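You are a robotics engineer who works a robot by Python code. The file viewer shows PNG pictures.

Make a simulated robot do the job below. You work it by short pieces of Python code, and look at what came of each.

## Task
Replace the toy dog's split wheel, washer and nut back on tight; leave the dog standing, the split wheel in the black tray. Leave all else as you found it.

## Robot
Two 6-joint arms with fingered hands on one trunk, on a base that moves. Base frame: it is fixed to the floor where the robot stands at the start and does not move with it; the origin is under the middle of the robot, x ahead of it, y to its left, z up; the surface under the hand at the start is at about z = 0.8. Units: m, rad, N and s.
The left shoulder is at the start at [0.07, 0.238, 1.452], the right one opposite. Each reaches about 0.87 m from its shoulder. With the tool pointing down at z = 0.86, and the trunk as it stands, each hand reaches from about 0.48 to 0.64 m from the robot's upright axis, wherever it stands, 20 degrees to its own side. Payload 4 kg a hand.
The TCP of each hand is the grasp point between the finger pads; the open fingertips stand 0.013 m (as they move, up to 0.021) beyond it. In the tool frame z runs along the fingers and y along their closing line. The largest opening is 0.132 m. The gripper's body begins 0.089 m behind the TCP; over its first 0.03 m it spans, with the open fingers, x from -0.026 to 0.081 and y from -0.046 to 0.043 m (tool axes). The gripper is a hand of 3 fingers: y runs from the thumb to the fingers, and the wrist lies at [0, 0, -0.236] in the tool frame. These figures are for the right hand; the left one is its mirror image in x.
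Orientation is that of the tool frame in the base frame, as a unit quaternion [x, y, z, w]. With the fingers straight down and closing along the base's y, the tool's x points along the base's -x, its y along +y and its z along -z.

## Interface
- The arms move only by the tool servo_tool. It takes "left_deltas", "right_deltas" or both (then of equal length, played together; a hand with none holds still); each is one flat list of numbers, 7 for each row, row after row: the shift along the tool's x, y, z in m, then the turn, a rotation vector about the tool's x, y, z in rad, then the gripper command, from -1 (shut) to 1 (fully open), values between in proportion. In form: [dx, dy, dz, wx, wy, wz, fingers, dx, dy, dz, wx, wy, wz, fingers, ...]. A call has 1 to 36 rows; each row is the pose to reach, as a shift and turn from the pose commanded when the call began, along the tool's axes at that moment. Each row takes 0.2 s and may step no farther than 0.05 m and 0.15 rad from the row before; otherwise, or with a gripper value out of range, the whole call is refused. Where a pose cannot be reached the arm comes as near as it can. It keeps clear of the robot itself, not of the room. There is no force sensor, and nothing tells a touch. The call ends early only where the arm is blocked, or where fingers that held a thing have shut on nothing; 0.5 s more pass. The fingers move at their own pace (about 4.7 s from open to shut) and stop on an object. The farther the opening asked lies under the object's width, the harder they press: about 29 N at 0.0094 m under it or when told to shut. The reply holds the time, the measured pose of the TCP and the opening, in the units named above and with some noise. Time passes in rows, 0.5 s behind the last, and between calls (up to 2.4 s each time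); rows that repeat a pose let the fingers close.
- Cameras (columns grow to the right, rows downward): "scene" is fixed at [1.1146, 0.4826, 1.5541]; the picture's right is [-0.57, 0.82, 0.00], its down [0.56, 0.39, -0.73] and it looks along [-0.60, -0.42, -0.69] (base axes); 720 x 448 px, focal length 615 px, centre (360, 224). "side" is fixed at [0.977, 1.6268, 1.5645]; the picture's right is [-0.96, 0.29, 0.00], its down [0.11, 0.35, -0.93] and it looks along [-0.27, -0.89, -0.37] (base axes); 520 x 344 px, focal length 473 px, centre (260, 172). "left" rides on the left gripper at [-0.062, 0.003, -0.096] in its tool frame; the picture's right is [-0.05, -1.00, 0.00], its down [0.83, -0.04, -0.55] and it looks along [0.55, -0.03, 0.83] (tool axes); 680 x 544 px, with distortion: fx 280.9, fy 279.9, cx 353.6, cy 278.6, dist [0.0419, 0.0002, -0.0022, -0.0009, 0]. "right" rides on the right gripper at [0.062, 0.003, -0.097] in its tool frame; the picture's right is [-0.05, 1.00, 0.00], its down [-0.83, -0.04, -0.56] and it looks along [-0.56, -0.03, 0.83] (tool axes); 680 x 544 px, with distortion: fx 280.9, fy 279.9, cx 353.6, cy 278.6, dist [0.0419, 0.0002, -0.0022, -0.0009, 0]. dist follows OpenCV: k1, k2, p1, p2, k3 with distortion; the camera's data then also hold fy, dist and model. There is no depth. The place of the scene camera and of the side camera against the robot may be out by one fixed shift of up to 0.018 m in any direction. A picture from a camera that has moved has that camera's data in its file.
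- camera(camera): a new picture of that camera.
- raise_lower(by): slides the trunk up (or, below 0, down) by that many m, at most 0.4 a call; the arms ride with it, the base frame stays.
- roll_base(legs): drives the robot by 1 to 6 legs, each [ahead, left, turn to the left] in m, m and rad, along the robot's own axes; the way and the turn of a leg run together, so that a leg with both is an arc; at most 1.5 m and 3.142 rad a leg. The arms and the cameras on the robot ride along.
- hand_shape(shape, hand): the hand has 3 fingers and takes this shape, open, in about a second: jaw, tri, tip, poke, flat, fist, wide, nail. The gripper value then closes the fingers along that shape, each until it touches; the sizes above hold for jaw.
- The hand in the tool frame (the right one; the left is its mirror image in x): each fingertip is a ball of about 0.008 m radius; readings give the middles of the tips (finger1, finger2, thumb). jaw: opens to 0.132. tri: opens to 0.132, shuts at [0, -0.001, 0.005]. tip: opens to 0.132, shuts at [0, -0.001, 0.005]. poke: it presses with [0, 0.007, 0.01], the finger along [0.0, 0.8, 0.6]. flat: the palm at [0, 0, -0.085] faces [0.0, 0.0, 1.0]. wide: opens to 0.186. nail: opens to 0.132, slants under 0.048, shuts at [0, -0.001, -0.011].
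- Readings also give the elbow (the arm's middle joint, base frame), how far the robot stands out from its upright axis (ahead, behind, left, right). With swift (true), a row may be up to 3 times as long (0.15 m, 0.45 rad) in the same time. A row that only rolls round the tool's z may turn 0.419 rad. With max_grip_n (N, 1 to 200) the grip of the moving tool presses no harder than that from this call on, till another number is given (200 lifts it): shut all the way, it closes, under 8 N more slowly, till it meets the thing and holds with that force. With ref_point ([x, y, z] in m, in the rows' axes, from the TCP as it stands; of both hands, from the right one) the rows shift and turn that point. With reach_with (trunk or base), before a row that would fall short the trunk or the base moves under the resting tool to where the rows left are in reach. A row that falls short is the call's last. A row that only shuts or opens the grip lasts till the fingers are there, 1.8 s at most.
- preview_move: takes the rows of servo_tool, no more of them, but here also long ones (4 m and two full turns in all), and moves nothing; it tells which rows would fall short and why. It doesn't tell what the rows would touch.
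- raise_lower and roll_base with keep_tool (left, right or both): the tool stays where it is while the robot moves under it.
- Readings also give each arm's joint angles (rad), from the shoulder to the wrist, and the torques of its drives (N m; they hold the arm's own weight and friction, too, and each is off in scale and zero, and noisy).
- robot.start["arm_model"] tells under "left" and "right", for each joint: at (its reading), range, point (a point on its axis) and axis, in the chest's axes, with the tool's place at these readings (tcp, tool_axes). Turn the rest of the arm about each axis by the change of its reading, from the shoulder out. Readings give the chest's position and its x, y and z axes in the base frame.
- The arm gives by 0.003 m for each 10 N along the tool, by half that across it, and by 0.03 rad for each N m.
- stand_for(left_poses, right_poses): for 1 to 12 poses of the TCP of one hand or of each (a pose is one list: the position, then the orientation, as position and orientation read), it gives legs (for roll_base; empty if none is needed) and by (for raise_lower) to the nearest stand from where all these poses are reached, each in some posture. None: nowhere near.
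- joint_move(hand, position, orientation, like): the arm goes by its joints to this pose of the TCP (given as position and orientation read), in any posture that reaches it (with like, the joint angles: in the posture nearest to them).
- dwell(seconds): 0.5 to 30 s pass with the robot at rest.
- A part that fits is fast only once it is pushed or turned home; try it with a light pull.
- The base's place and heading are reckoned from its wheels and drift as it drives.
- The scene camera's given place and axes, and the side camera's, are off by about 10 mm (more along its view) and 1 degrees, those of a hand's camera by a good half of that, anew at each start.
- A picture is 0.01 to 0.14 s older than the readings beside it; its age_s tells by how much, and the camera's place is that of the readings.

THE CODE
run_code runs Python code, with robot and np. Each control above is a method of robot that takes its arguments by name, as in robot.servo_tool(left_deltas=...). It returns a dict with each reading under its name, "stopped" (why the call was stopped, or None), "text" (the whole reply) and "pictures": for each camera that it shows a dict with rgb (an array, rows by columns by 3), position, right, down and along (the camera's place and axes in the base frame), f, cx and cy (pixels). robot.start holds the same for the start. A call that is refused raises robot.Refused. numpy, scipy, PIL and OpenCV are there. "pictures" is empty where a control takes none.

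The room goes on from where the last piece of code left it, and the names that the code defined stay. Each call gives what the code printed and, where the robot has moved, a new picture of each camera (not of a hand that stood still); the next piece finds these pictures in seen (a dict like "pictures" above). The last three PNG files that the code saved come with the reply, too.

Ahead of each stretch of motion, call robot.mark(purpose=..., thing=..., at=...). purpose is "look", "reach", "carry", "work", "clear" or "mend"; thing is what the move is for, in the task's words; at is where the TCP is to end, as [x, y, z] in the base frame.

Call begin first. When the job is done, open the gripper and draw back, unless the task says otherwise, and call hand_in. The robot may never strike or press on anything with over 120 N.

Request:
begin()

```text
The code runs in /workdir/runs/start0.
clock: 0.0
left_position: [0.3976, 0.2646, 1.0064]
left_orientation: [0.0, 1.0, -0.001, 0.001]
left_opening: 0.132
left_shape: jaw
left_fingertips: [[-0.0123, 0.0743, 0.0046], [0.0118, 0.0737, 0.0041], [-0.0002, -0.0754, 0.0035]]
left_joint angles: [-0.01, 0.126, 0.0, 2.023, 0.14, -2.004, 1.632]
left_joint torques: [6.86, 1.23, 0.26, 5.78, -0.01, 0.01, -0.01]
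left_elbow: [0.0973, 0.2792, 1.1334]
right_position: [0.6134, -0.0957, 1.0492]
right_orientation: [-0.001, 1.0, 0.0, -0.001]
right_opening: 0.1319
right_shape: jaw
right_fingertips: [[0.0128, 0.0746, 0.0049], [-0.0117, 0.0739, 0.005], [-0.0003, -0.0751, 0.004]]
right_joint angles: [0.742, -0.281, 0.0, 1.028, -0.211, -1.782, -1.424]
right_joint torques: [17.88, -3.73, 0.03, 6.01, 0.01, -0.12, -0.13]
right_elbow: [0.3003, -0.1511, 1.2452]
trunk travel left (down, up): [-0.897, 0.043]
robot x, y, heading: [0.0003, 0.0012, 0.002]
stands out: [0.655, 0.235, 0.348, 0.305]
chest position: [0.0029, 0.0, 1.4557]
chest axes: [[1.0, 0.0, -0.0025], [0.0, 1.0, -0.0006], [0.0025, 0.0006, 1.0]]
at 0 s; pictures: scene, right, left, side
```

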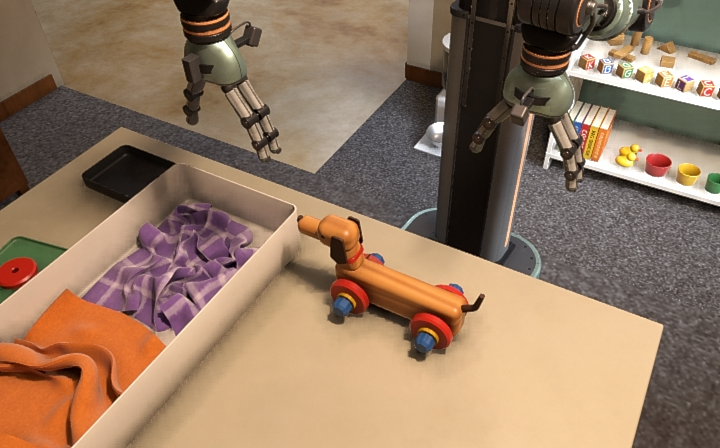

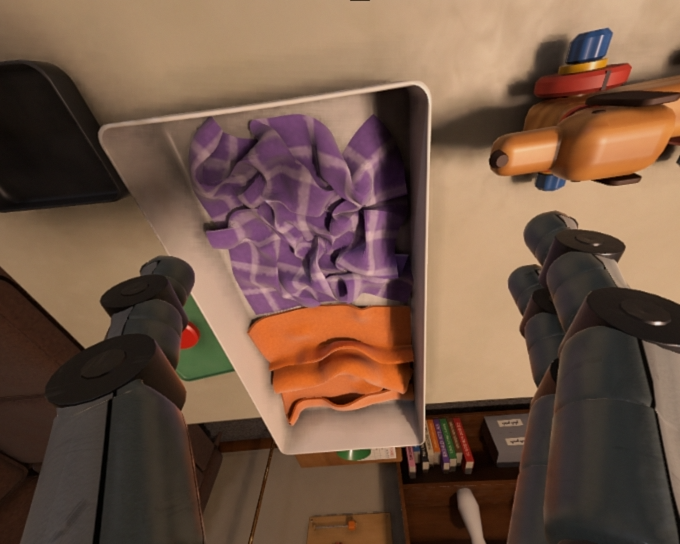

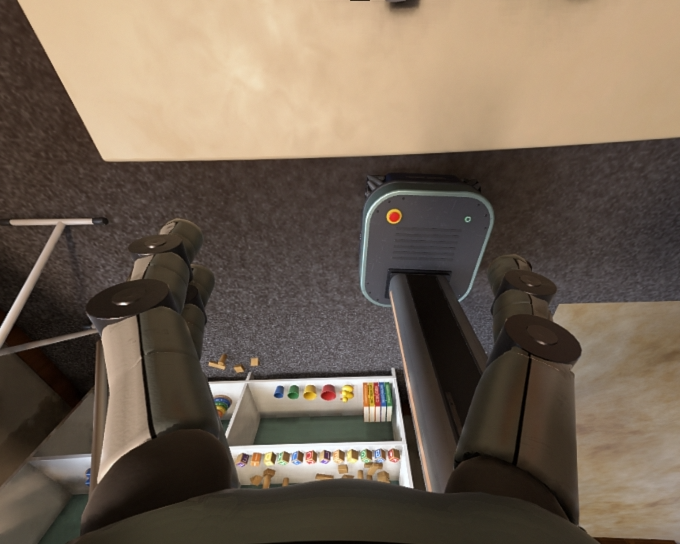

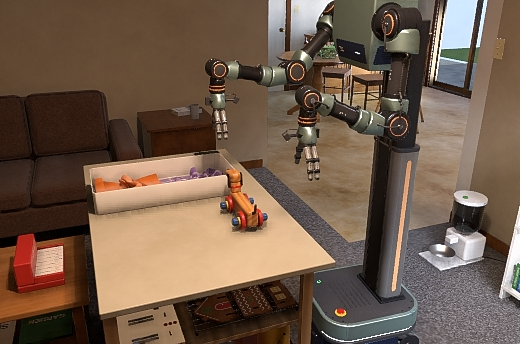

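```python
import numpy as np, cv2
from PIL import Image
print(robot.start.keys())
P0=robot.start['pictures']
for k,v in P0.items():
    print(k,{a:b for a,b in v.items() if a!='rgb'}, v['rgb'].shape)
print(robot.start['arm_model'])
def crop(p,x0,y0,x1,y1,s,name):
    im=Image.fromarray(np.asarray(p['rgb']).astype(np.uint8)).crop((x0,y0,x1,y1)).resize((int((x1-x0)*s),int((y1-y0)*s)),Image.LANCZOS); im.save(name)
crop(P0['scene'],280,190,510,370,5,'a.png')
crop(P0['right'],470,10,680,210,5,'b.png')
crop(P0['side'],200,155,290,245,10,'c.png')
```

```text
dict_keys(['stopped', 'text', 'clock', 'left_position', 'left_orientation', 'left_opening', 'left_shape', 'left_fingertips', 'left_joint angles', 'left_joint torques', 'left_elbow', 'right_position', 'right_orientation', 'right_opening', 'right_shape', 'right_fingertips', 'right_joint angles', 'right_joint torques', 'right_elbow', 'trunk travel left (down, up)', 'robot x, y, heading', 'stands out', 'chest position', 'chest axes', 'pictures', 'arm_model'])
scene {'position': array([1.1146, 0.4826, 1.5541]), 'right': array([-0.5713,  0.8208,  0.    ]), 'down': array([ 0.5639,  0.3925, -0.7266]), 'along': array([-0.5963, -0.4151, -0.6871]), 'f': 615.4, 'cx': 360.0, 'cy': 224.0, 'age_s': 0.099} (448, 720, 3)
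right {'position': array([ 0.5507, -0.093 ,  1.1459]), 'right': array([ 0.052 ,  0.9986, -0.0023]), 'down': array([ 0.8315, -0.042 ,  0.554 ]), 'along': array([ 0.5532, -0.0308, -0.8325]), 'f': 280.9, 'cx': 353.6, 'cy': 278.6, 'fy': 279.9, 'dist': array([ 0.0419,  0.0002, -0.0022, -0.0009,  0.    ]), 'model': 'radial', 'age_s': 0.035} (544, 680, 3)
left {'position': array([0.4594, 0.2685, 1.1018]), 'right': array([ 5.280e-02, -9.987e-01,  1.000e-04]), 'down': array([-0.8318, -0.0439,  0.5534]), 'along': array([-0.5527, -0.0293, -0.8329]), 'f': 280.9, 'cx': 353.6, 'cy': 278.6, 'fy': 279.9, 'dist': array([ 0.0419,  0.0002, -0.0022, -0.0009,  0.    ]), 'model': 'radial', 'age_s': 0.027} (544, 680, 3)
side {'position': array([0.977 , 1.6268, 1.5645]), 'right': array([-0.9563,  0.2923,  0.    ]), 'down': array([ 0.1084,  0.3546, -0.9287]), 'along': array([-0.2714, -0.8882, -0.3708]), 'f': 472.6, 'cx': 260.0, 'cy': 172.0, 'age_s': 0.099} (344, 520, 3)
{'left': {'at': [-0.011, 0.12636, 0.0, 2.02249, 0.13998, -2.00277, 1.63171], 'range': [[-1.15192, 2.96706], [-0.40143, 2.56563], [0.0, 0.0], [0.03491, 2.51327], [-2.86234, 2.86234], [-2.00713, 2.00713], [-3.00197, 3.00197]], 'point': [[0.0663, 0.167, -0.0033], [0.0663, 0.2368, -0.0033], [0.0655, 0.249, -0.0986], [0.0935, 0.2774, -0.3215], [0.1976, 0.2753, -0.3053], [0.3913, 0.2634, -0.2141], [0.3917, 0.2634, -0.2691]], 'axis': [[0.0, -1.0, -0.0006], [1.0, 0.0, -0.0085], [0.0, 0.0, 0.0], [-0.0011, -0.9919, -0.1266], [-0.9033, 0.0553, -0.4254], [-0.0609, -0.9981, -0.0003], [-0.0073, 0.0001, 1.0]], 'slides': [False, False, False, False, False, False, False], 'tcp': [0.3931, 0.2634, -0.4504], 'tool_axes': [[-1.0, 0.0001, -0.0073], [0.0001, 1.0, -0.0001], [0.0073, -0.0001, -1.0]]}, 'right': {'at': [0.74142, -0.2803, 0.0, 1.02748, -0.21049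, -1.7825, -1.42367], 'range': [[-1.15192, 2.96706], [-0.40143, 2.56563], [0.0, 0.0], [0.03491, 2.51327], [-2.86234, 2.86234], [-2.00713, 2.00713], [-3.00197, 3.00197]], 'point': [[0.0663, -0.1687, -0.0035], [0.0663, -0.2385, -0.0035], [0.1289, -0.2119, -0.0715], [0.2969, -0.1497, -0.2099], [0.3998, -0.1282, -0.2168], [0.607, -0.0975, -0.1709], [0.6073, -0.0975, -0.2259]], 'axis': [[0.0, -1.0, -0.0006], [-0.7358, 0.0004, -0.6772], [0.0, 0.0, 0.0], [0.1874, -0.9608, -0.2042], [0.9663, 0.1429, 0.2142], [0.1464, -0.9892, -0.0002], [0.0041, 0.0008, -1.0]], 'slides': [False, False, False, False, False, False, False], 'tcp': [0.608, -0.0973, -0.4072], 'tool_axes': [[-1.0, 0.0002, -0.0041], [0.0002, 1.0, 0.0008], [0.0041, 0.0008, -1.0]]}}
at 0 s; pictures: a.png, b.png, c.png
```

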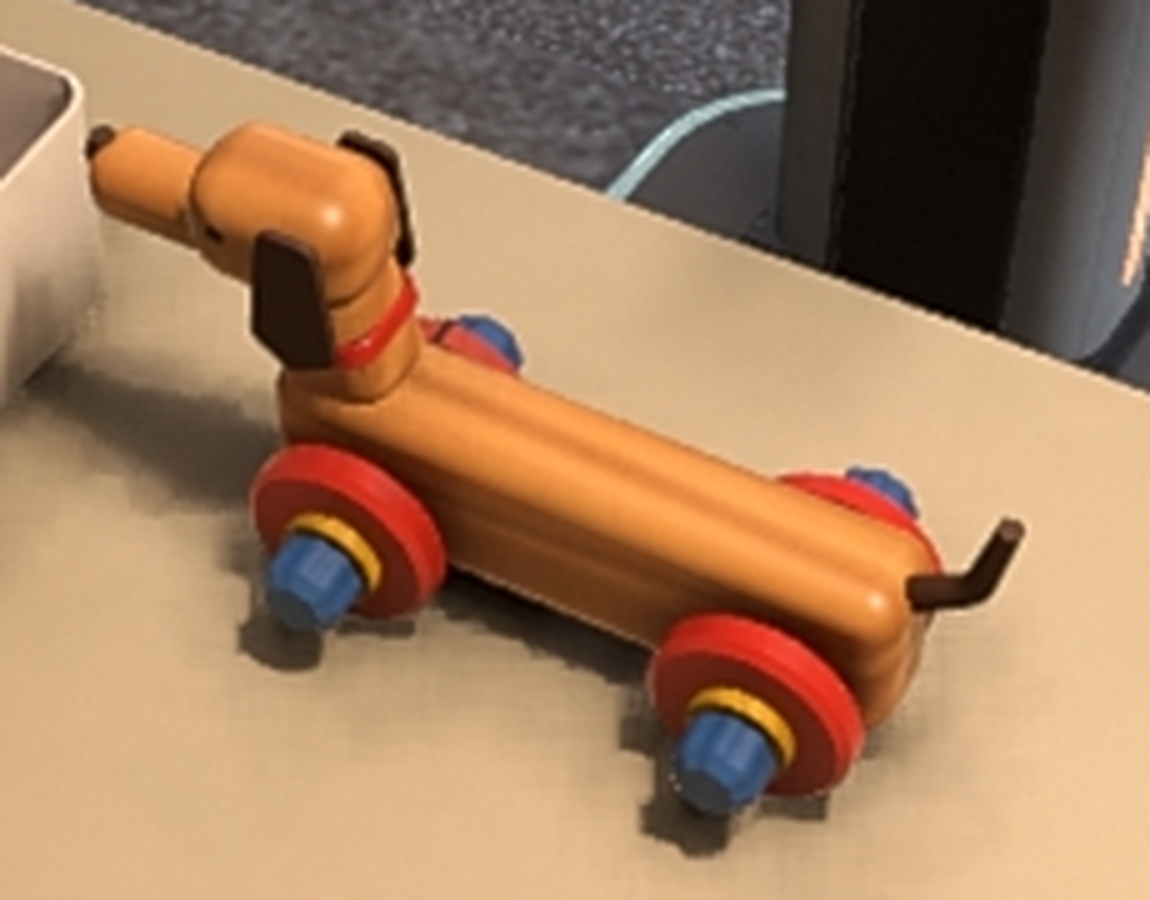

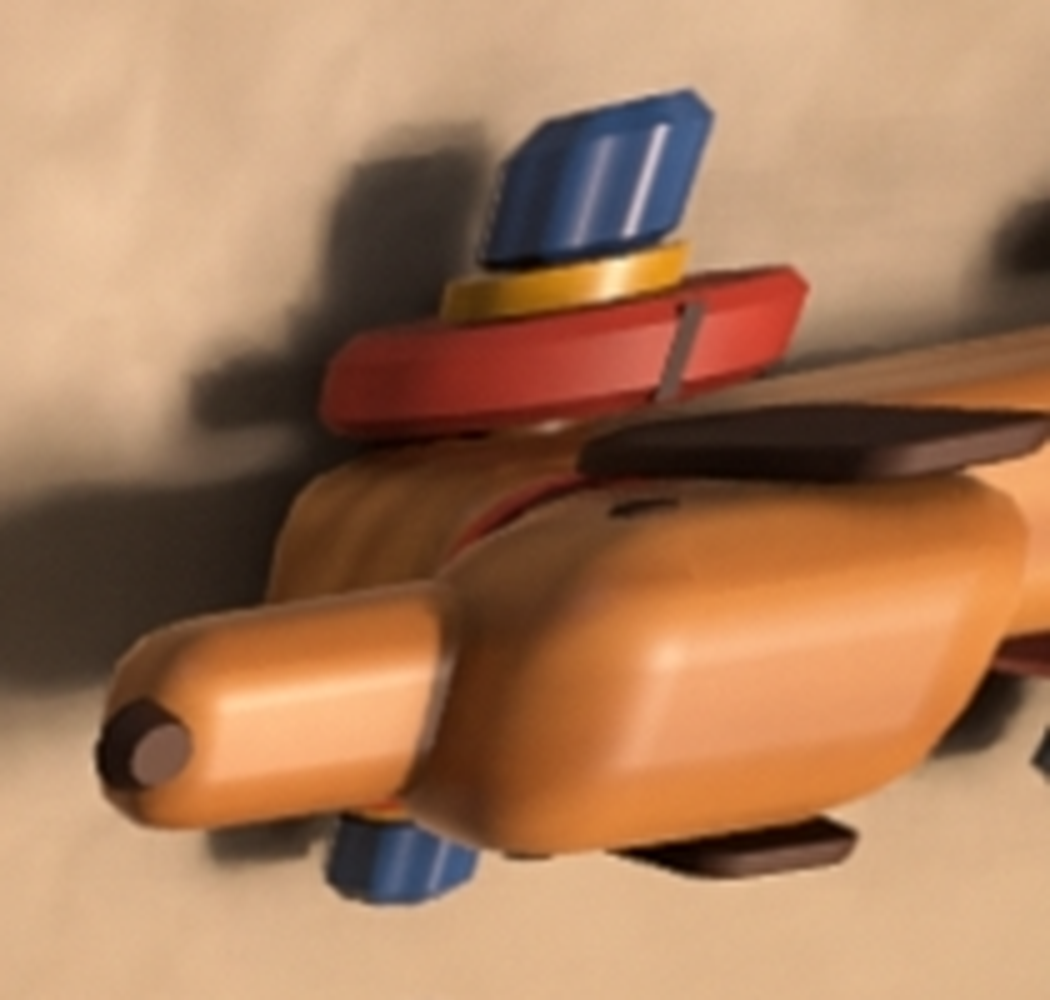

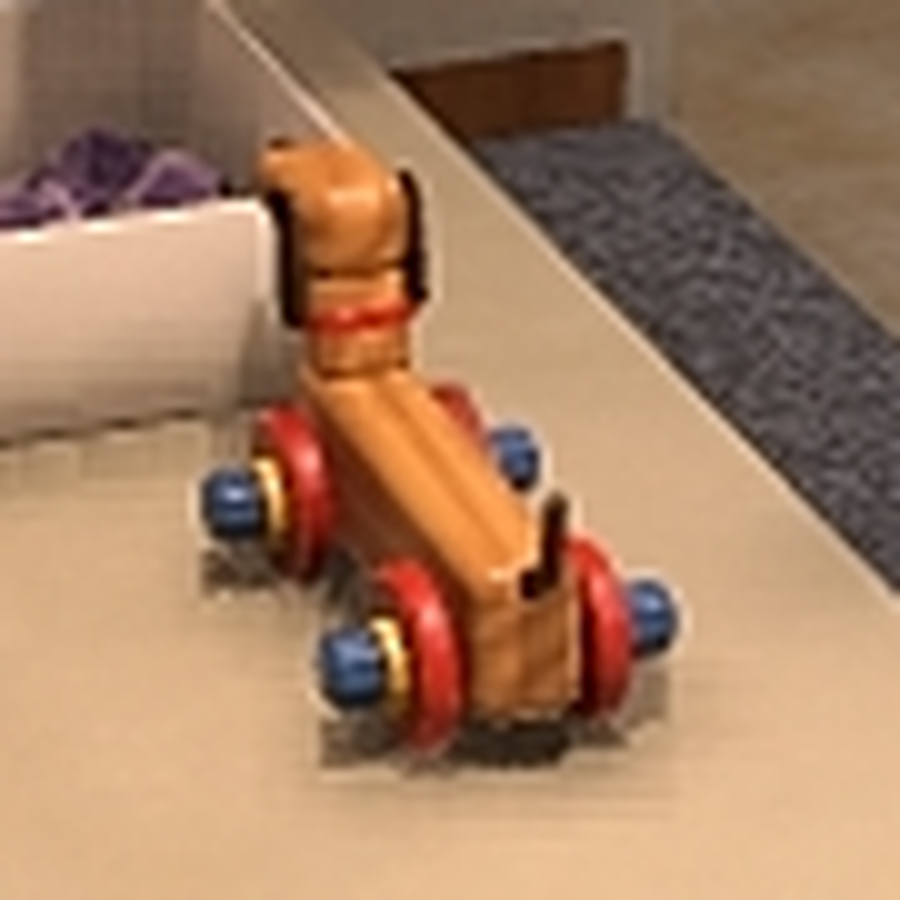

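```python
from scipy.spatial.transform import Rotation as Rot
def ray(p,u,v):
    if 'dist' in p:
        K=np.array([[p['f'],0,p['cx']],[0,p['fy'],p['cy']],[0,0,1]])
        xy=cv2.undistortPoints(np.array([[[u,v]]],float),K,np.array(p['dist'],float))[0,0]
    else: xy=[(u-p['cx'])/p['f'],(v-p['cy'])/p['f']]
    d=xy[0]*np.array(p['right'])+xy[1]*np.array(p['down'])+np.array(p['along'])
    return np.array(p['position'],float),d/np.linalg.norm(d)
def onz(p,u,v,z):
    o,d=ray(p,u,v); return o+d*(z-o[2])/d[2]
def proj(p,X):
    X=np.atleast_2d(X)-np.array(p['position'])
    c=np.stack([X@np.array(p['right']),X@np.array(p['down']),X@np.array(p['along'])],1)
    if 'dist' in p:
        K=np.array([[p['f'],0,p['cx']],[0,p['fy'],p['cy']],[0,0,1]])
        return cv2.projectPoints(c.reshape(-1,1,3),np.zeros(3),np.zeros(3),K,np.array(p['dist'],float))[0].reshape(-1,2)
    return np.stack([p['cx']+p['f']*c[:,0]/c[:,2],p['cy']+p['f']*c[:,1]/c[:,2]],1)
def tri(*obs):
    A=np.zeros((3,3));b=np.zeros(3);rs=[]
    for p,u,v in obs:
        o,d=ray(p,u,v);M=np.eye(3)-np.outer(d,d);A+=M;b+=M@o;rs.append((o,M))
    X=np.linalg.solve(A,b)
    return X.round(4),[round(float(np.linalg.norm(M@(X-o))),4) for o,M in rs]
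S,R_,L_,D=P0['scene'],P0['right'],P0['left'],P0['side']
sc=lambda x,y:(S,280+x/5,190+y/5)
rc=lambda x,y:(R_,470+x/5,10+y/5)
dc=lambda x,y:(D,200+x/10,155+y/10)
print('nose',tri(sc(102,135),rc(160,755)),tri(sc(102,135),rc(160,755),dc(280,142)))
print('tail tip',tri(sc(1012,528),dc(558,497)))
print('far front nut end',tri(sc(295,608),dc(207,505)))
print('far rear nut end',tri(sc(708,790),dc(325,668)))
print('crack',tri(sc(440,332),rc(680,350)))
print('table corner', tri((S,662,325),(D,335,262),(L_,104,161)))
print('table corner2', tri((S,123,127),(D,224,149)))
print('bin corner', tri((S,296,207),(R_,428,84)),tri((S,181,164),(R_,101,127),(D,219,151)))
for z in (0.8,0.81,0.82): print('wheel',onz(S,16,270,z),onz(R_,187,335,z))
for uv in [(83,177),(126,146),(174,163),(125,197)]: print('black',onz(S,*uv,0.82))
crop(S,0,120,220,320,5,'a.png');crop(R_,0,40,260,400,3,'b.png')
```

```text
nose (array([0.6018, 0.0152, 0.9182]), [0.0, 0.0]) (array([0.6048, 0.0153, 0.918 ]), [0.0025, 0.0029, 0.0051])
tail tip (array([0.5846, 0.3121, 0.909 ]), [0.0067, 0.0067])
far front nut end (array([0.6634, 0.129 , 0.8296]), [0.0033, 0.0033])
far rear nut end (array([0.6523, 0.2639, 0.8315]), [0.0048, 0.0048])
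crack (array([0.5603, 0.1125, 0.8543]), [0.0004, 0.0004])
table corner (array([0.3872, 0.5239, 0.7888]), [0.0142, 0.0165, 0.0082])
table corner2 (array([ 0.4938, -0.575 ,  0.7912]), [0.0008, 0.0008])
bin corner (array([ 0.5522, -0.0365,  0.8762]), [0.001, 0.001]) (array([ 0.5737, -0.295 ,  0.8767]), [0.0112, 0.0068, 0.0068])
wheel [ 0.87578097 -0.37643059  0.8       ] [ 0.88105114 -0.39132276  0.8       ]
wheel [ 0.87894791 -0.36503912  0.81      ] [ 0.87150066 -0.38269822  0.81      ]
wheel [ 0.88211485 -0.35364766  0.82      ] [ 0.86195018 -0.37407369  0.82      ]
black [ 0.67035981 -0.46410583  0.82      ]
black [ 0.55873604 -0.4759767   0.82      ]
black [ 0.54228418 -0.35534547  0.82      ]
black [ 0.66321846 -0.35293343  0.82      ]
at 0 s; pictures: a.png, b.png
```

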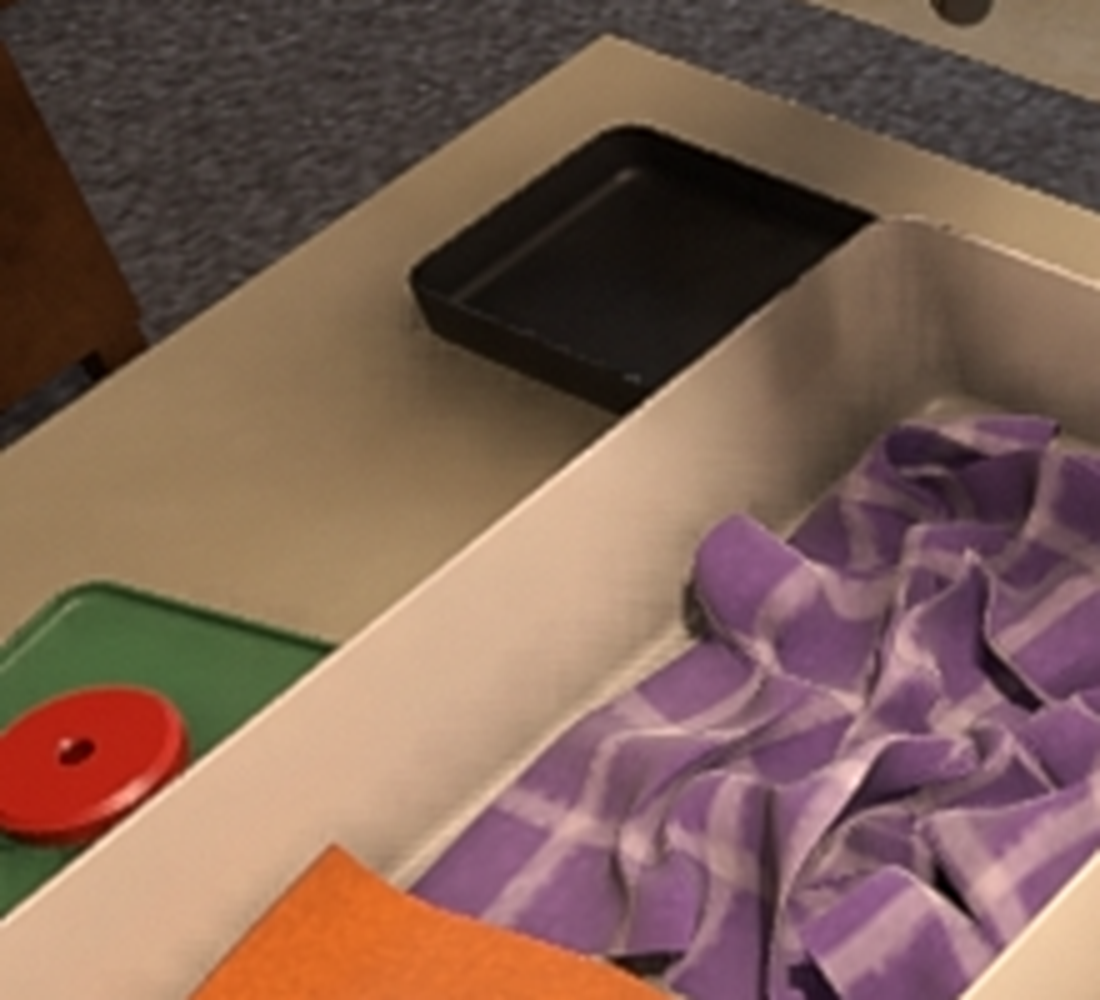

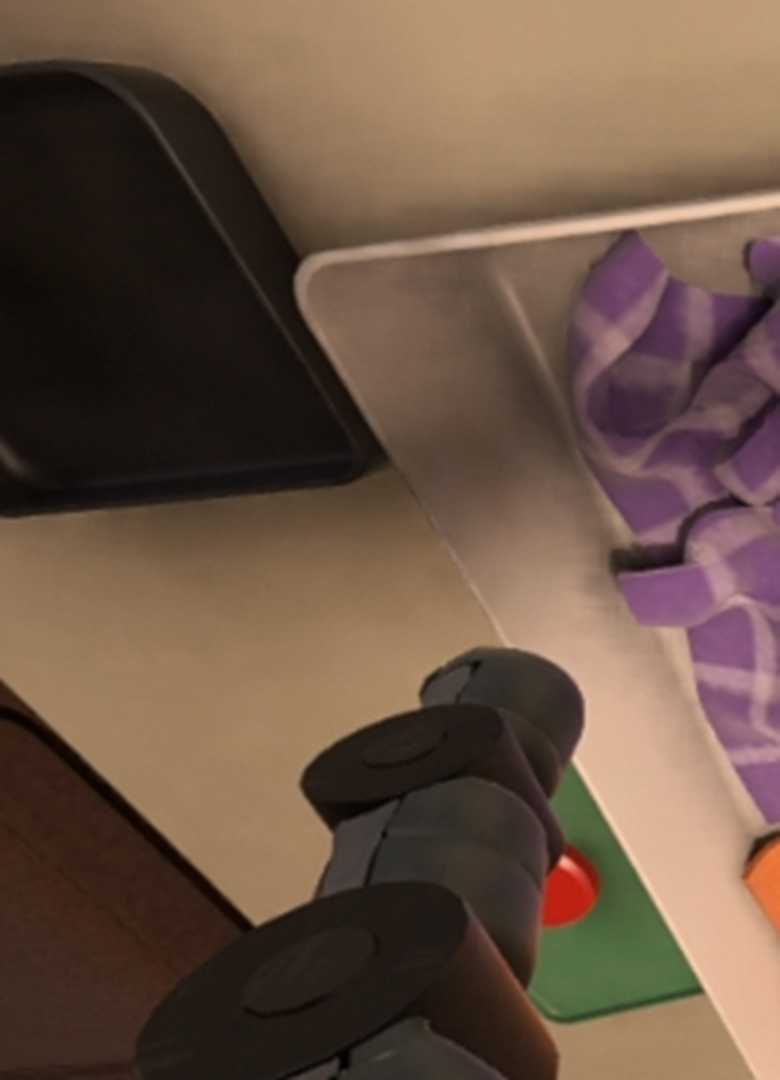

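```python
from scipy.optimize import least_squares
AM=robot.start['arm_model']
def fk(side,q,full=False):
    m=AM[side];Rm=np.eye(3);t=np.zeros(3);pts=[]
    for i in range(7):
        a=np.array(m['axis'][i]);p=np.array(m['point'][i]);pts.append(Rm@p+t)
        if np.linalg.norm(a)<.5: continue
        Ri=Rot.from_rotvec(a/np.linalg.norm(a)*(q[i]-m['at'][i])).as_matrix()
        t=t+Rm@(p-Ri@p);Rm=Rm@Ri
    P=Rm@np.array(m['tcp'])+t;Q=Rm@np.array(m['tool_axes']).T
    return (P,Q,pts) if full else (P,Q)
CH0=np.array(robot.start['chest position'])
def ik(side,P,Q,q0,chest=CH0,yaw=0):
    m=AM[side];idx=[0,1,3,4,5,6];rg=np.array(m['range'])[idx]
    Rc=Rot.from_rotvec([0,0,yaw]).as_matrix();Pc=Rc.T@(np.array(P)-chest);Qc=Rc.T@Q
    def full(x):
        q=np.zeros(7);q[idx]=x;return q
    def f(x):
        p,R=fk(side,full(x));return np.r_[p-Pc,0.2*Rot.from_matrix(R@Qc.T).as_rotvec()]
    x0=np.clip(np.array(q0)[idx],rg[:,0]+1e-3,rg[:,1]-1e-3)
    r=least_squares(f,x0,bounds=(rg[:,0],rg[:,1]));q=full(r.x)
    pts=[Rc@p+chest for p in fk(side,q,True)[2]]
    return q,float(np.linalg.norm(r.fun)),pts
np.set_printoptions(precision=4,suppress=True,linewidth=160)
def frame(y,z):
    z=np.array(z,float);z/=np.linalg.norm(z);y=np.array(y,float);y-=z*(y@z);y/=np.linalg.norm(y);return np.stack([np.cross(y,z),y,z],1)
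hd=lambda a:np.array([np.cos(np.radians(a)),np.sin(np.radians(a)),0])
qL=robot.start['left_joint angles'];qR=robot.start['right_joint angles']
for th in (0,20,30,40):
    t=np.radians(th);Q=frame([1,0,0],[0,-np.sin(t),-np.cos(t)])
    q,e,pts=ik('left',[0.59,0.18,0.845],Q,[0.5,0.1,0,1,0,-1.3,0]);print('grasp',th,q,round(e,4),pts[3])
for dz in (0,-0.1,-0.2):
  for ph in (-30,-45,-60,-80):
    Q=frame([0,0,-1],hd(ph))
    q,e,pts=ik('left',[0.53,0.12,0.90],Q,[0.2,0.1,0,1,1.0,-.5,0],CH0+[0,0,dz]);print('hold',dz,ph,q,round(e,4),pts[3],pts[5])
  for P in ([0.58,0.1,0.96],[0.58,0.1,0.93],[0.58,0.1,1.03],[0.5,-0.1,0.805],[0.61,-0.41,0.81]):
    q,e,pts=ik('right',P,frame([0,1,0],[0,0,-1]),qR,CH0+[0,0,dz]);print('  right',dz,P,q,round(e,4),pts[3])
print('base front',onz(L_,425,181,0.25),onz(L_,425,181,0.15),tri((L_,394,216),(D,340,311)))
print('edge',onz(L_,104,161,0.795),onz(L_,670,138,0.795),onz(S,662,325,0.795),onz(S,123,127,0.795))
print(robot.stand_for(right_poses=[[0.88,-0.38,0.81,0,1,0,0]])['text'])
crop(D,80,200,440,344,3,'a.png')
```

```text
grasp 0 [ 0.8541 -0.0892  0.      0.1875 -0.0666 -1.0391  0.1009] 0.0023 [0.3301 0.2084 1.2659]
grasp 20 [ 0.8338  0.0348  0.      0.1874  0.4261 -1.0503 -0.2408] 0.0068 [0.327  0.2481 1.2599]
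grasp 30 [ 0.8085  0.0866  0.      0.1874  0.6489 -1.0773 -0.387 ] 0.0157 [0.3213 0.2647 1.2542]
grasp 40 [ 0.7781  0.1285  0.      0.1874  0.847  -1.114  -0.5062] 0.0281 [0.3142 0.278  1.2476]
hold 0 -30 [ 0.0338  0.0015  0.      0.8021  2.4301 -0.8719  0.5088] 0.0 [0.1107 0.2375 1.1332] [0.3253 0.2381 0.9   ]
hold 0 -45 [ 0.206   0.0827  0.      0.5626  2.2155 -1.112   0.6492] 0.0 [0.1646 0.2635 1.1461] [0.3629 0.287  0.9   ]
hold 0 -60 [ 0.4598  0.1319  0.      0.1873  2.009  -1.3393  0.6394] 0.0111 [0.2377 0.2791 1.1814] [0.4036 0.3209 0.9146]
hold 0 -80 [ 0.553   0.1645  0.      0.1873  1.7154 -1.4551  0.7592] 0.0417 [0.2614 0.2895 1.1995] [0.4505 0.3413 0.9507]
  right 0 [0.58, 0.1, 0.96] [ 1.0635 -0.4014  0.      0.0687  0.0302 -1.1236 -1.2318] 0.0586 [ 0.3419 -0.1132  1.3357]
  right 0 [0.58, 0.1, 0.93] [ 0.9976 -0.4014  0.      0.0956 -0.0088 -1.0584 -1.2315] 0.0579 [ 0.3337 -0.1132  1.318 ]
  right 0 [0.58, 0.1, 1.03] [ 1.2028 -0.4014  0.      0.0349  0.1079 -1.2809 -1.2239] 0.0642 [ 0.3555 -0.1132  1.3747]
  right 0 [0.5, -0.1, 0.805] [ 0.4098 -0.2466  0.      0.778  -0.242  -1.2116 -1.3837] 0.0 [ 0.2212 -0.1601  1.1794]
  right 0 [0.61, -0.41, 0.81] [ 0.7971  0.2441  0.      0.1875  0.1949 -0.8714 -1.8517] 0.0437 [ 0.3131 -0.3159  1.2568]
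hold -0.1 -30 [-0.1949  0.0024  0.      1.4276  2.0917 -0.6136  0.9623] 0.0 [0.0373 0.2378 1.0321] [0.3253 0.2381 0.9   ]
hold -0.1 -45 [-0.0768  0.1157  0.      1.3048  1.9955 -0.8695  1.1213] 0.0 [0.0754 0.274  1.0327] [0.3629 0.287  0.9   ]
hold -0.1 -60 [ 0.0957  0.1788  0.      1.0945  1.9294 -1.1661  1.1663] 0.0 [0.1299 0.294  1.0415] [0.4118 0.3246 0.9   ]
hold -0.1 -80 [ 0.4634  0.1925  0.      0.5581  1.7634 -1.5836  1.0405] 0.0 [0.2373 0.2983 1.0848] [0.4889 0.3527 0.9   ]
  right -0.1 [0.58, 0.1, 0.96] [ 1.2552 -0.4014  0.      0.0349  0.1352 -1.3509 -1.2167] 0.0671 [ 0.3591 -0.1132  1.2898]
  right -0.1 [0.58, 0.1, 0.93] [ 1.2028 -0.4014  0.      0.0349  0.1079 -1.2809 -1.2239] 0.0642 [ 0.3555 -0.1132  1.2747]
  right -0.1 [0.58, 0.1, 1.03] [ 1.3782 -0.4014  0.      0.0349  0.1941 -1.5002 -1.1937] 0.0729 [ 0.3646 -0.1132  1.3259]
  right -0.1 [0.5, -0.1, 0.805] [ 0.2937 -0.3159  0.      1.2611 -0.3024 -1.5718 -1.4759] 0.0 [ 0.1867 -0.1388  1.0695]
  right -0.1 [0.61, -0.41, 0.81] [ 0.9546  0.2705  0.      0.1875  0.167  -1.1527 -1.8598] 0.004 [ 0.3389 -0.3241  1.1987]
hold -0.2 -30 [-0.2789  0.0038  0.      1.8281  1.6081 -0.5228  1.5326] 0.0 [0.0105 0.2382 0.9359] [0.3253 0.2381 0.9   ]
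hold -0.2 -45 [-0.1636  0.1646  0.      1.7145  1.7541 -0.7619  1.5429] 0.0 [0.048  0.2895 0.9355] [0.3629 0.287  0.9   ]
hold -0.2 -60 [-0.0068  0.2444  0.      1.5347  1.8382 -1.0562  1.5257] 0.0 [0.0978 0.3146 0.9413] [0.4118 0.3246 0.9   ]
hold -0.2 -80 [ 0.2646  0.2511  0.      1.1905  1.823  -1.4894  1.4687] 0.0 [0.18   0.3166 0.9609] [0.4889 0.3527 0.9   ]
  right -0.2 [0.58, 0.1, 0.96] [ 1.4315 -0.4014  0.      0.0349  0.2177 -1.558  -1.1819] 0.0747 [ 0.3656 -0.1132  1.2416]
  right -0.2 [0.58, 0.1, 0.93] [ 1.3782 -0.4014  0.      0.0349  0.1941 -1.5002 -1.1937] 0.0729 [ 0.3646 -0.1132  1.2259]
  right -0.2 [0.58, 0.1, 1.03] [ 1.5574 -0.4014  0.      0.0349  0.2696 -1.6782 -1.1511] 0.0763 [ 0.3646 -0.1133  1.2789]
  right -0.2 [0.5, -0.1, 0.805] [ 0.3129 -0.3926  0.      1.5352 -0.3892 -1.8533 -1.5568] 0.0 [ 0.1895 -0.1157  0.98  ]
  right -0.2 [0.61, -0.41, 0.81] [ 0.761   0.3173  0.      0.8554  0.2272 -1.6425 -1.7774] 0.0 [ 0.3014 -0.3384  1.0528]
base front [0.2496 0.0473 0.25  ] [0.225  0.0213 0.15  ] (array([0.1455, 0.1212, 0.2453]), [0.0082, 0.0082])
edge [0.3828 0.5128 0.795 ] [ 0.4303 -0.0325  0.795 ] [0.3764 0.5317 0.795 ] [ 0.4979 -0.5688  0.795 ]
legs: [[0.225, -0.3, 0.0], [0.0, 0.0, 0.262]]
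by: -0.3
at 0 s; pictures: scene, side, a.png
```

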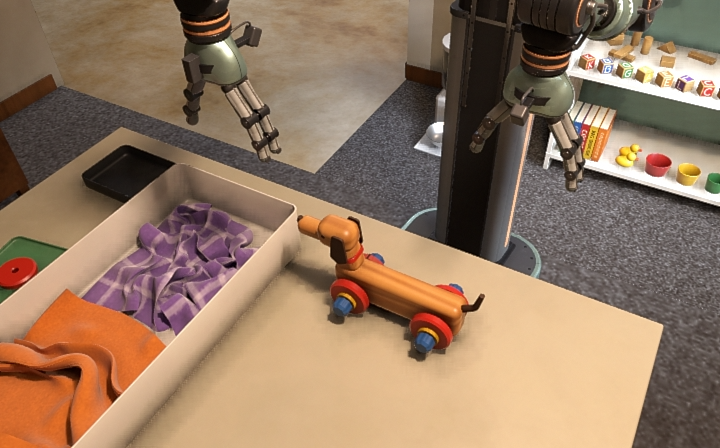

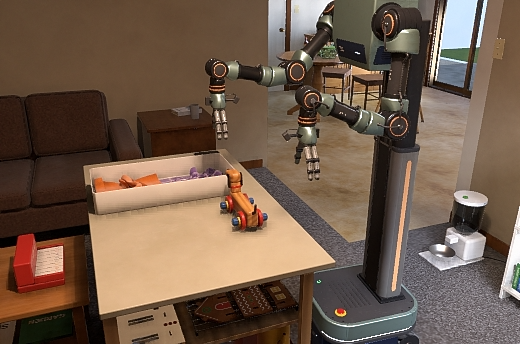

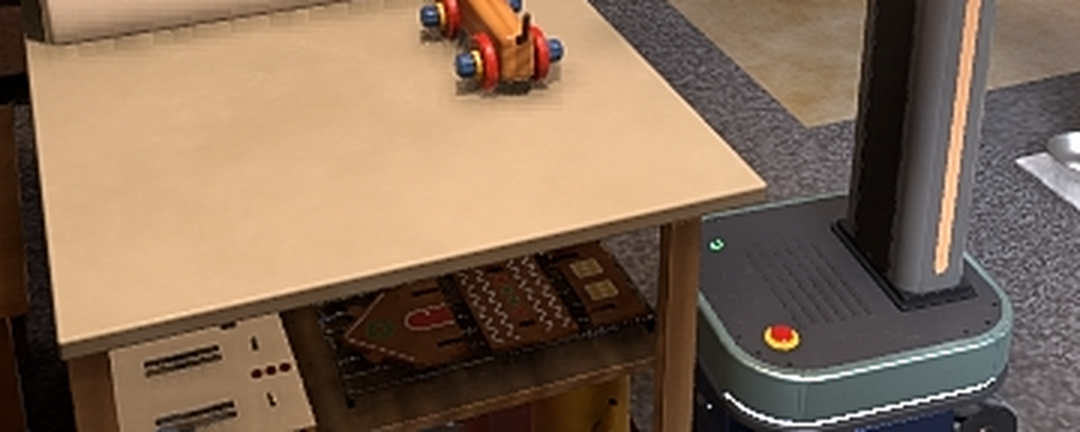

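```python
Qd=frame([0,1,0],[0,0,-1])
for gx,gy in ((0.50,-0.07),(0.50,-0.08),(0.48,-0.08)):
    t=np.radians(30);Q=frame([1,0,0],[0,-np.sin(t),-np.cos(t)])
    for back,up in ((0,0),(0.10,0),(0,0.05)):
        q,e,pts=ik('left',np.array([gx,gy,0.842+up])-back*Q[:,2],Q,[0.5,0.1,0,1,0,-1.3,0]);print('grasp',gx,gy,back,up,q,round(e,4))
for z in (0.90,0.92,0.94):
  for ph in (-50,-60):
    q,e,pts=ik('left',[0.48,-0.05,z],frame([0,0,-1],hd(ph)),[0.2,0.1,0,1,1.0,-.5,0]);print('hold',z,ph,q,round(e,4),pts[3],pts[5])
for P in ([0.54,-0.07,0.95],[0.54,-0.07,0.98],[0.54,-0.07,1.03],[0.56,-0.07,1.03],[0.48,-0.19,0.80],[0.44,-0.19,0.80],[0.48,-0.19,1.02],[0.52,-0.22,1.05]):
    q,e,pts=ik('right',P,Qd,qR);print('  right',P,q,round(e,4),pts[3])
for z in (0.822,0.828):
  a=onz(*sc(295,608),z);b=onz(*sc(708,790),z);print(a,b,np.linalg.norm(a-b),np.degrees(np.arctan2(*(b-a)[:2])))
def avg(cam,n=6):
    ps=[robot.camera(camera=cam)['pictures'][cam] for _ in range(n)]
    p=dict(ps[-1]);p['rgb']=np.mean([np.asarray(x['rgb'],float) for x in ps],0)
    for k in ('position','right','down','along'): p[k]=np.mean([x[k] for x in ps],0)
    return p
S0=avg('scene',4);R0=avg('right',4);D0=avg('side',4);L0=avg('left',2)
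r=robot.camera(camera='scene');print(r['text'])
def grid(p,x0,y0,x1,y1,s,name,pts=None,step=10,gam=1.0):
    a=np.clip(np.asarray(p['rgb'],float),0,255);a=(255*(a/255)**gam).astype(np.uint8)
    M=np.array([[s,0,-x0*s],[0,s,-y0*s]],float)
    im=cv2.warpAffine(a,M,(int((x1-x0)*s),int((y1-y0)*s)),flags=cv2.INTER_CUBIC)
    for u in range(-(-x0//step)*step,x1,step):
        cv2.line(im,(int((u-x0)*s),0),(int((u-x0)*s),8),(255,255,255),1);cv2.putText(im,str(u),(int((u-x0)*s)-12,20),0,0.35,(255,255,255),1)
    for v in range(-(-y0//step)*step,y1,step):
        cv2.line(im,(0,int((v-y0)*s)),(8,int((v-y0)*s)),(255,255,255),1);cv2.putText(im,str(v),(10,int((v-y0)*s)+4),0,0.35,(255,255,255),1)
    if pts is not None:
        for u,v in np.atleast_2d(pts):
            if abs(u)<5e3 and abs(v)<5e3: cv2.circle(im,(int(round((u-x0)*s)),int(round((v-y0)*s))),1,(0,255,0),-1)
    Image.fromarray(im).save(name)
grid(S0,290,200,500,365,6,'a.png');grid(R0,480,15,680,200,6,'b.png')
```

```text
grasp 0.5 -0.07 0 0 [ 0.4689 -0.3269  0.      0.6593  0.2584 -1.0887  0.0284] 0.0
grasp 0.5 -0.07 0.1 0 [ 0.297  -0.3109  0.      1.2314  0.226  -1.4984  0.0762] 0.0
grasp 0.5 -0.07 0 0.05 [ 0.3641 -0.3703  0.      0.9771  0.1816 -1.3019  0.0834] 0.0
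grasp 0.5 -0.08 0 0 [ 0.4901 -0.3406  0.      0.6157  0.2511 -1.0621  0.0383] 0.0
grasp 0.5 -0.08 0.1 0 [ 0.3022 -0.3306  0.      1.215   0.2076 -1.4854  0.0818] 0.0
grasp 0.5 -0.08 0 0.05 [ 0.3754 -0.3858  0.      0.95    0.1686 -1.2835  0.093 ] 0.0
grasp 0.48 -0.08 0 0 [ 0.3765 -0.3597  0.      0.7841  0.207  -1.1245  0.0426] 0.0
grasp 0.48 -0.08 0.1 0 [ 0.2283 -0.3525  0.      1.3088  0.1801 -1.5124  0.0698] 0.0
grasp 0.48 -0.08 0 0.05 [ 0.296  -0.4014  0.      1.0532  0.1502 -1.3193  0.0782] 0.0022
hold 0.9 -50 [ 0.0906 -0.183   0.      0.685   2.0338 -0.9785  0.5681] 0.0 [0.1283 0.1787 1.1413] [0.3281 0.131  0.9   ]
hold 0.9 -60 [ 0.2288 -0.1358  0.      0.511   1.9255 -1.1162  0.6241] 0.0 [0.1711 0.1936 1.1501] [0.3618 0.1546 0.9   ]
hold 0.92 -50 [ 0.0084 -0.196   0.      0.8755  1.9424 -0.9355  0.6918] 0.0 [0.1025 0.1746 1.1383] [0.3281 0.131  0.92  ]
hold 0.92 -60 [ 0.1206 -0.1453  0.      0.7576  1.8389 -1.0746  0.7738] 0.0 [0.1378 0.1906 1.1413] [0.3618 0.1546 0.92  ]
hold 0.94 -50 [-0.052  -0.2098  0.      1.0239  1.8595 -0.9083  0.7986] 0.0 [0.0836 0.1703 1.1377] [0.3281 0.131  0.94  ]
hold 0.94 -60 [ 0.0522 -0.1553  0.      0.926   1.77   -1.0522  0.8864] 0.0 [0.1164 0.1874 1.1378] [0.3618 0.1546 0.94  ]
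  right [0.54, -0.07, 0.95] [ 0.4534 -0.3608  0.      1.1498 -0.3239 -1.6295 -1.4258] 0.0 [ 0.2281 -0.1252  1.1961]
  right [0.54, -0.07, 0.98] [ 0.4549 -0.3815  0.      1.2372 -0.3451 -1.716  -1.4473] 0.0 [ 0.2274 -0.119   1.1985]
  right [0.54, -0.07, 1.03] [ 0.4868 -0.4014  0.      1.3437 -0.3568 -1.856  -1.4763] 0.0033 [ 0.2343 -0.1131  1.2058]
  right [0.56, -0.07, 1.03] [ 0.5515 -0.3843  0.      1.2476 -0.3362 -1.822  -1.4477] 0.0 [ 0.251  -0.1182  1.2152]
  right [0.48, -0.19, 0.8] [ 0.2779 -0.0937  0.      1.0023 -0.0946 -1.2851 -1.518 ] 0.0 [ 0.1863 -0.2083  1.1538]
  right [0.44, -0.19, 0.8] [ 0.13   -0.1042  0.      1.1964 -0.1071 -1.331  -1.5314] 0.0 [ 0.141  -0.205   1.1401]
  right [0.48, -0.19, 1.02] [ 0.2593 -0.1623  0.      1.7319 -0.1726 -1.9915 -1.5995] 0.0 [ 0.18   -0.1865  1.1544]
  right [0.52, -0.22, 1.05] [ 0.3946 -0.058   0.      1.6345 -0.0626 -2.0071 -1.5761] 0.0067 [ 0.2205 -0.2198  1.1686]
[0.6548 0.124  0.822 ] [0.6404 0.2596 0.822 ] 0.13640450320570047 -6.03693825195401
[0.6585 0.1269 0.828 ] [0.6443 0.2615 0.828 ] 0.13528658622819154 -6.036938251953967
taken
at 0 s; pictures: a.png, b.png
```

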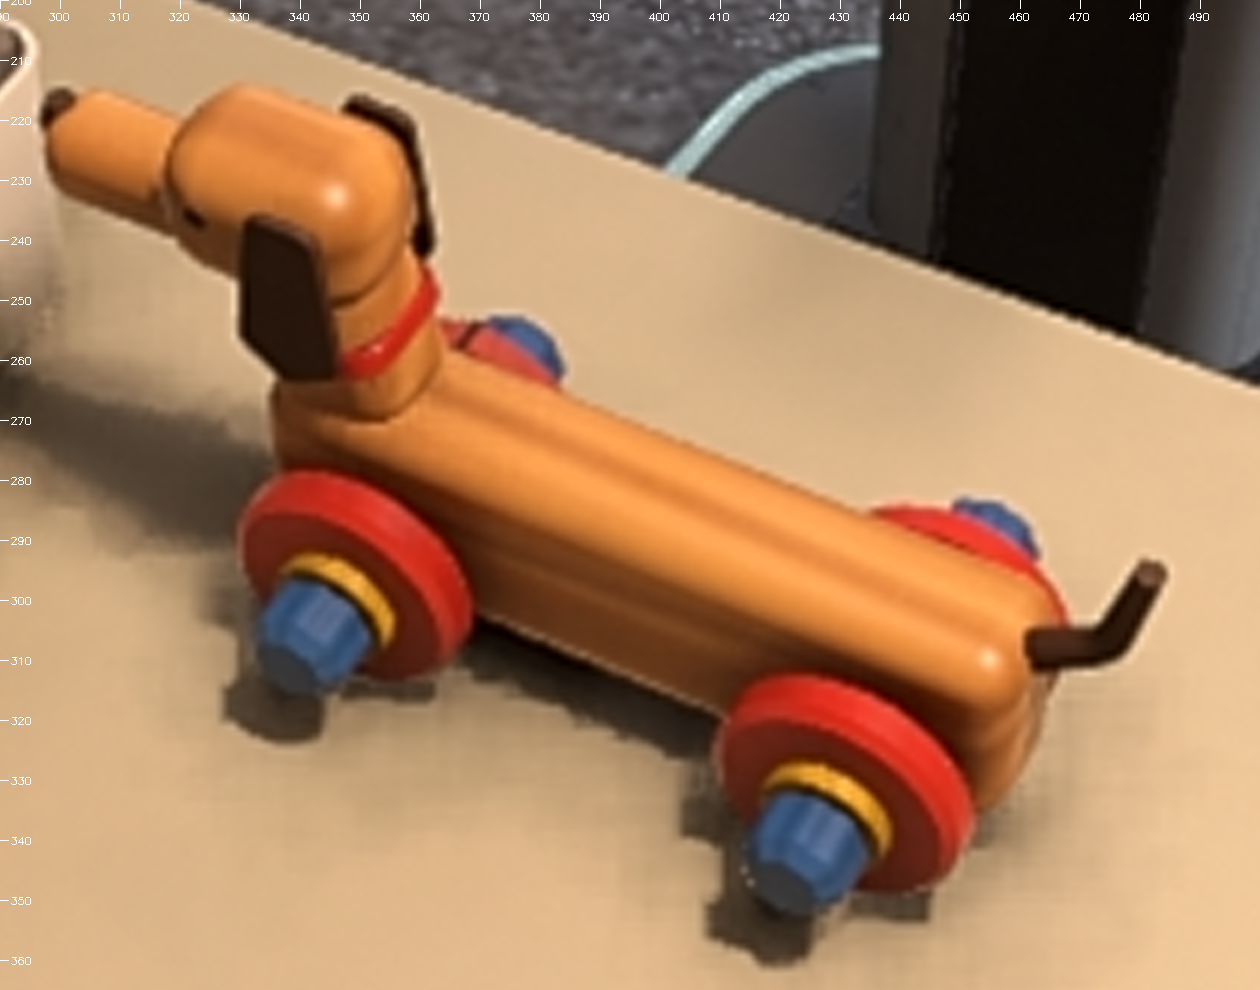

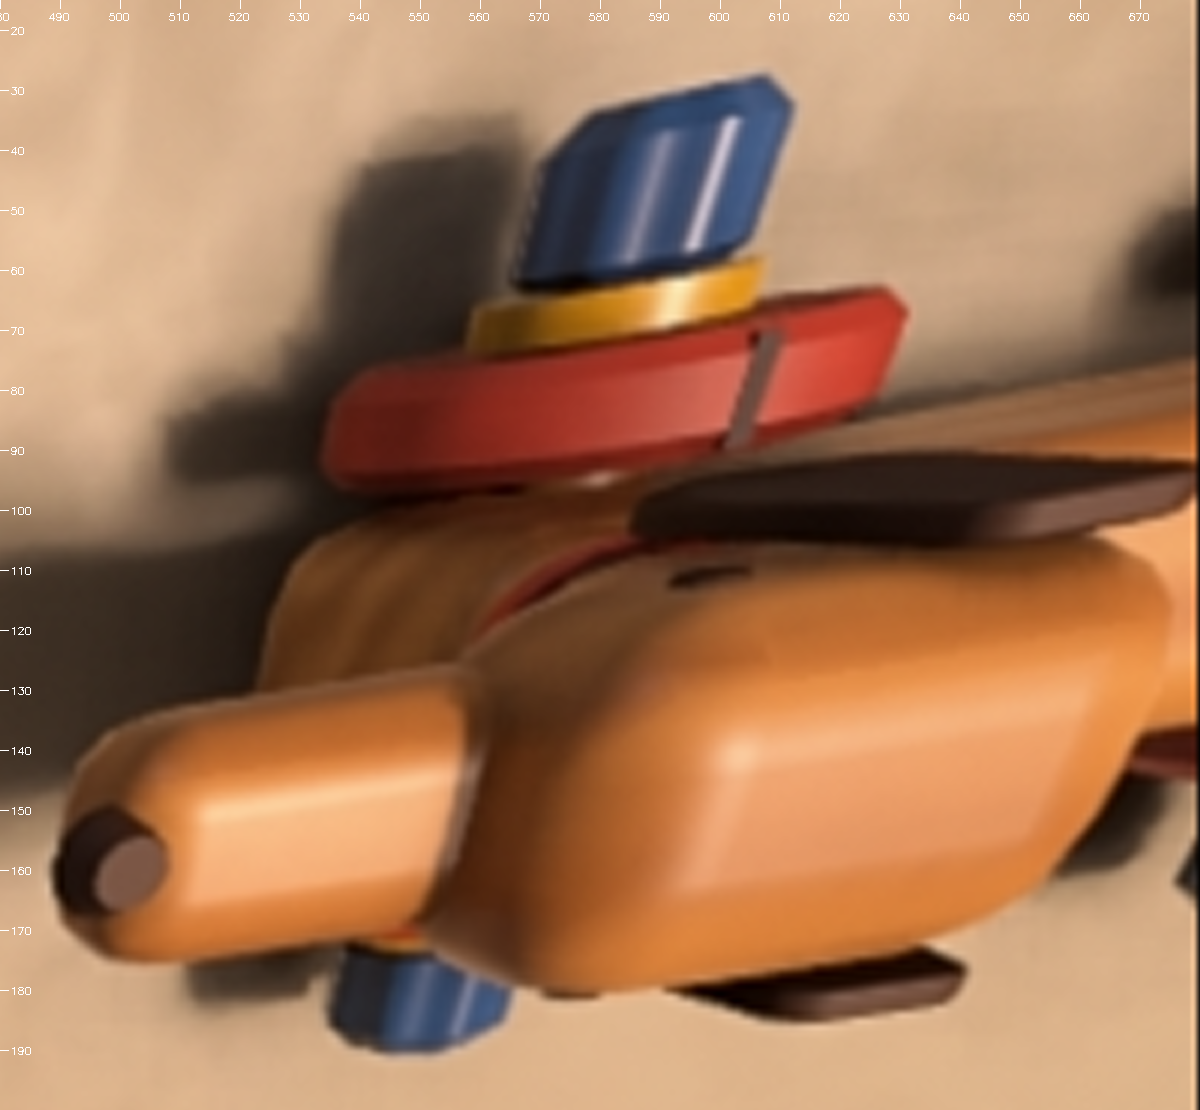

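```python
def circ(c,a,b,r,n=48):
    t=np.linspace(0,2*np.pi,n,endpoint=False);return np.array(c)+r*(np.outer(np.cos(t),a)+np.outer(np.sin(t),b))
dm=dict(L=0.135,Rw=0.032,w0=0.0255,w1=0.0385,Rs=0.0165,s1=0.044,Rn=0.0125,n1=0.067,bw=0.023,blo=-0.014,bhi=0.044)
def dogpts(O,f,u,body=True):
    s=np.cross(f,u);P=[]
    for c in (O,O-dm['L']*f):
        for sg in (1,-1):
            for d,r in ((dm['w0']+.002,dm['Rw']),(dm['w1']-.002,dm['Rw']),(dm['w1'],dm['Rs']),(dm['s1'],dm['Rs']),(dm['n1']-.003,dm['Rn']),(dm['n1'],dm['Rn']-.003)):
                P.append(circ(c+sg*d*s,f,u,r,int(r*2000)))
    if body:
      for sg in (1,-1):
        for h in (dm['blo'],dm['bhi']):
            P.append(O+sg*dm['bw']*s+h*u+np.outer(np.linspace(0.028,-dm['L']-.028,60),f))
    return np.vstack(P)
Z=np.array([0,0,1.])
for z in (0.824,0.828,0.832):
    a=onz(R0,592,31,z);b=onz(R0,548,184,z);print(z,a,b,np.linalg.norm(a-b),np.degrees(np.arctan2((b-a)[1],(b-a)[0])))
O0=np.array([0.592,0.119,0.828]);f0=hd(-84)
X=dogpts(O0,f0,Z)
grid(S0,290,200,500,365,6,'a.png',proj(S0,X));grid(R0,480,15,680,200,6,'b.png',proj(R0,X));grid(D0,205,160,285,240,12,'c.png',proj(D0,X))
```

```text
0.824 [0.5265 0.1072 0.824 ] [0.6505 0.1156 0.824 ] 0.1242712625736357 3.8527268261543077
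0.828 [0.5268 0.1047 0.828 ] [0.6492 0.113  0.828 ] 0.12272704060937806 3.8527268261543117
0.832 [0.5271 0.1022 0.832 ] [0.648  0.1104 0.832 ] 0.1211828186451203 3.8527268261542935
at 0 s; pictures: a.png, b.png, c.png
```

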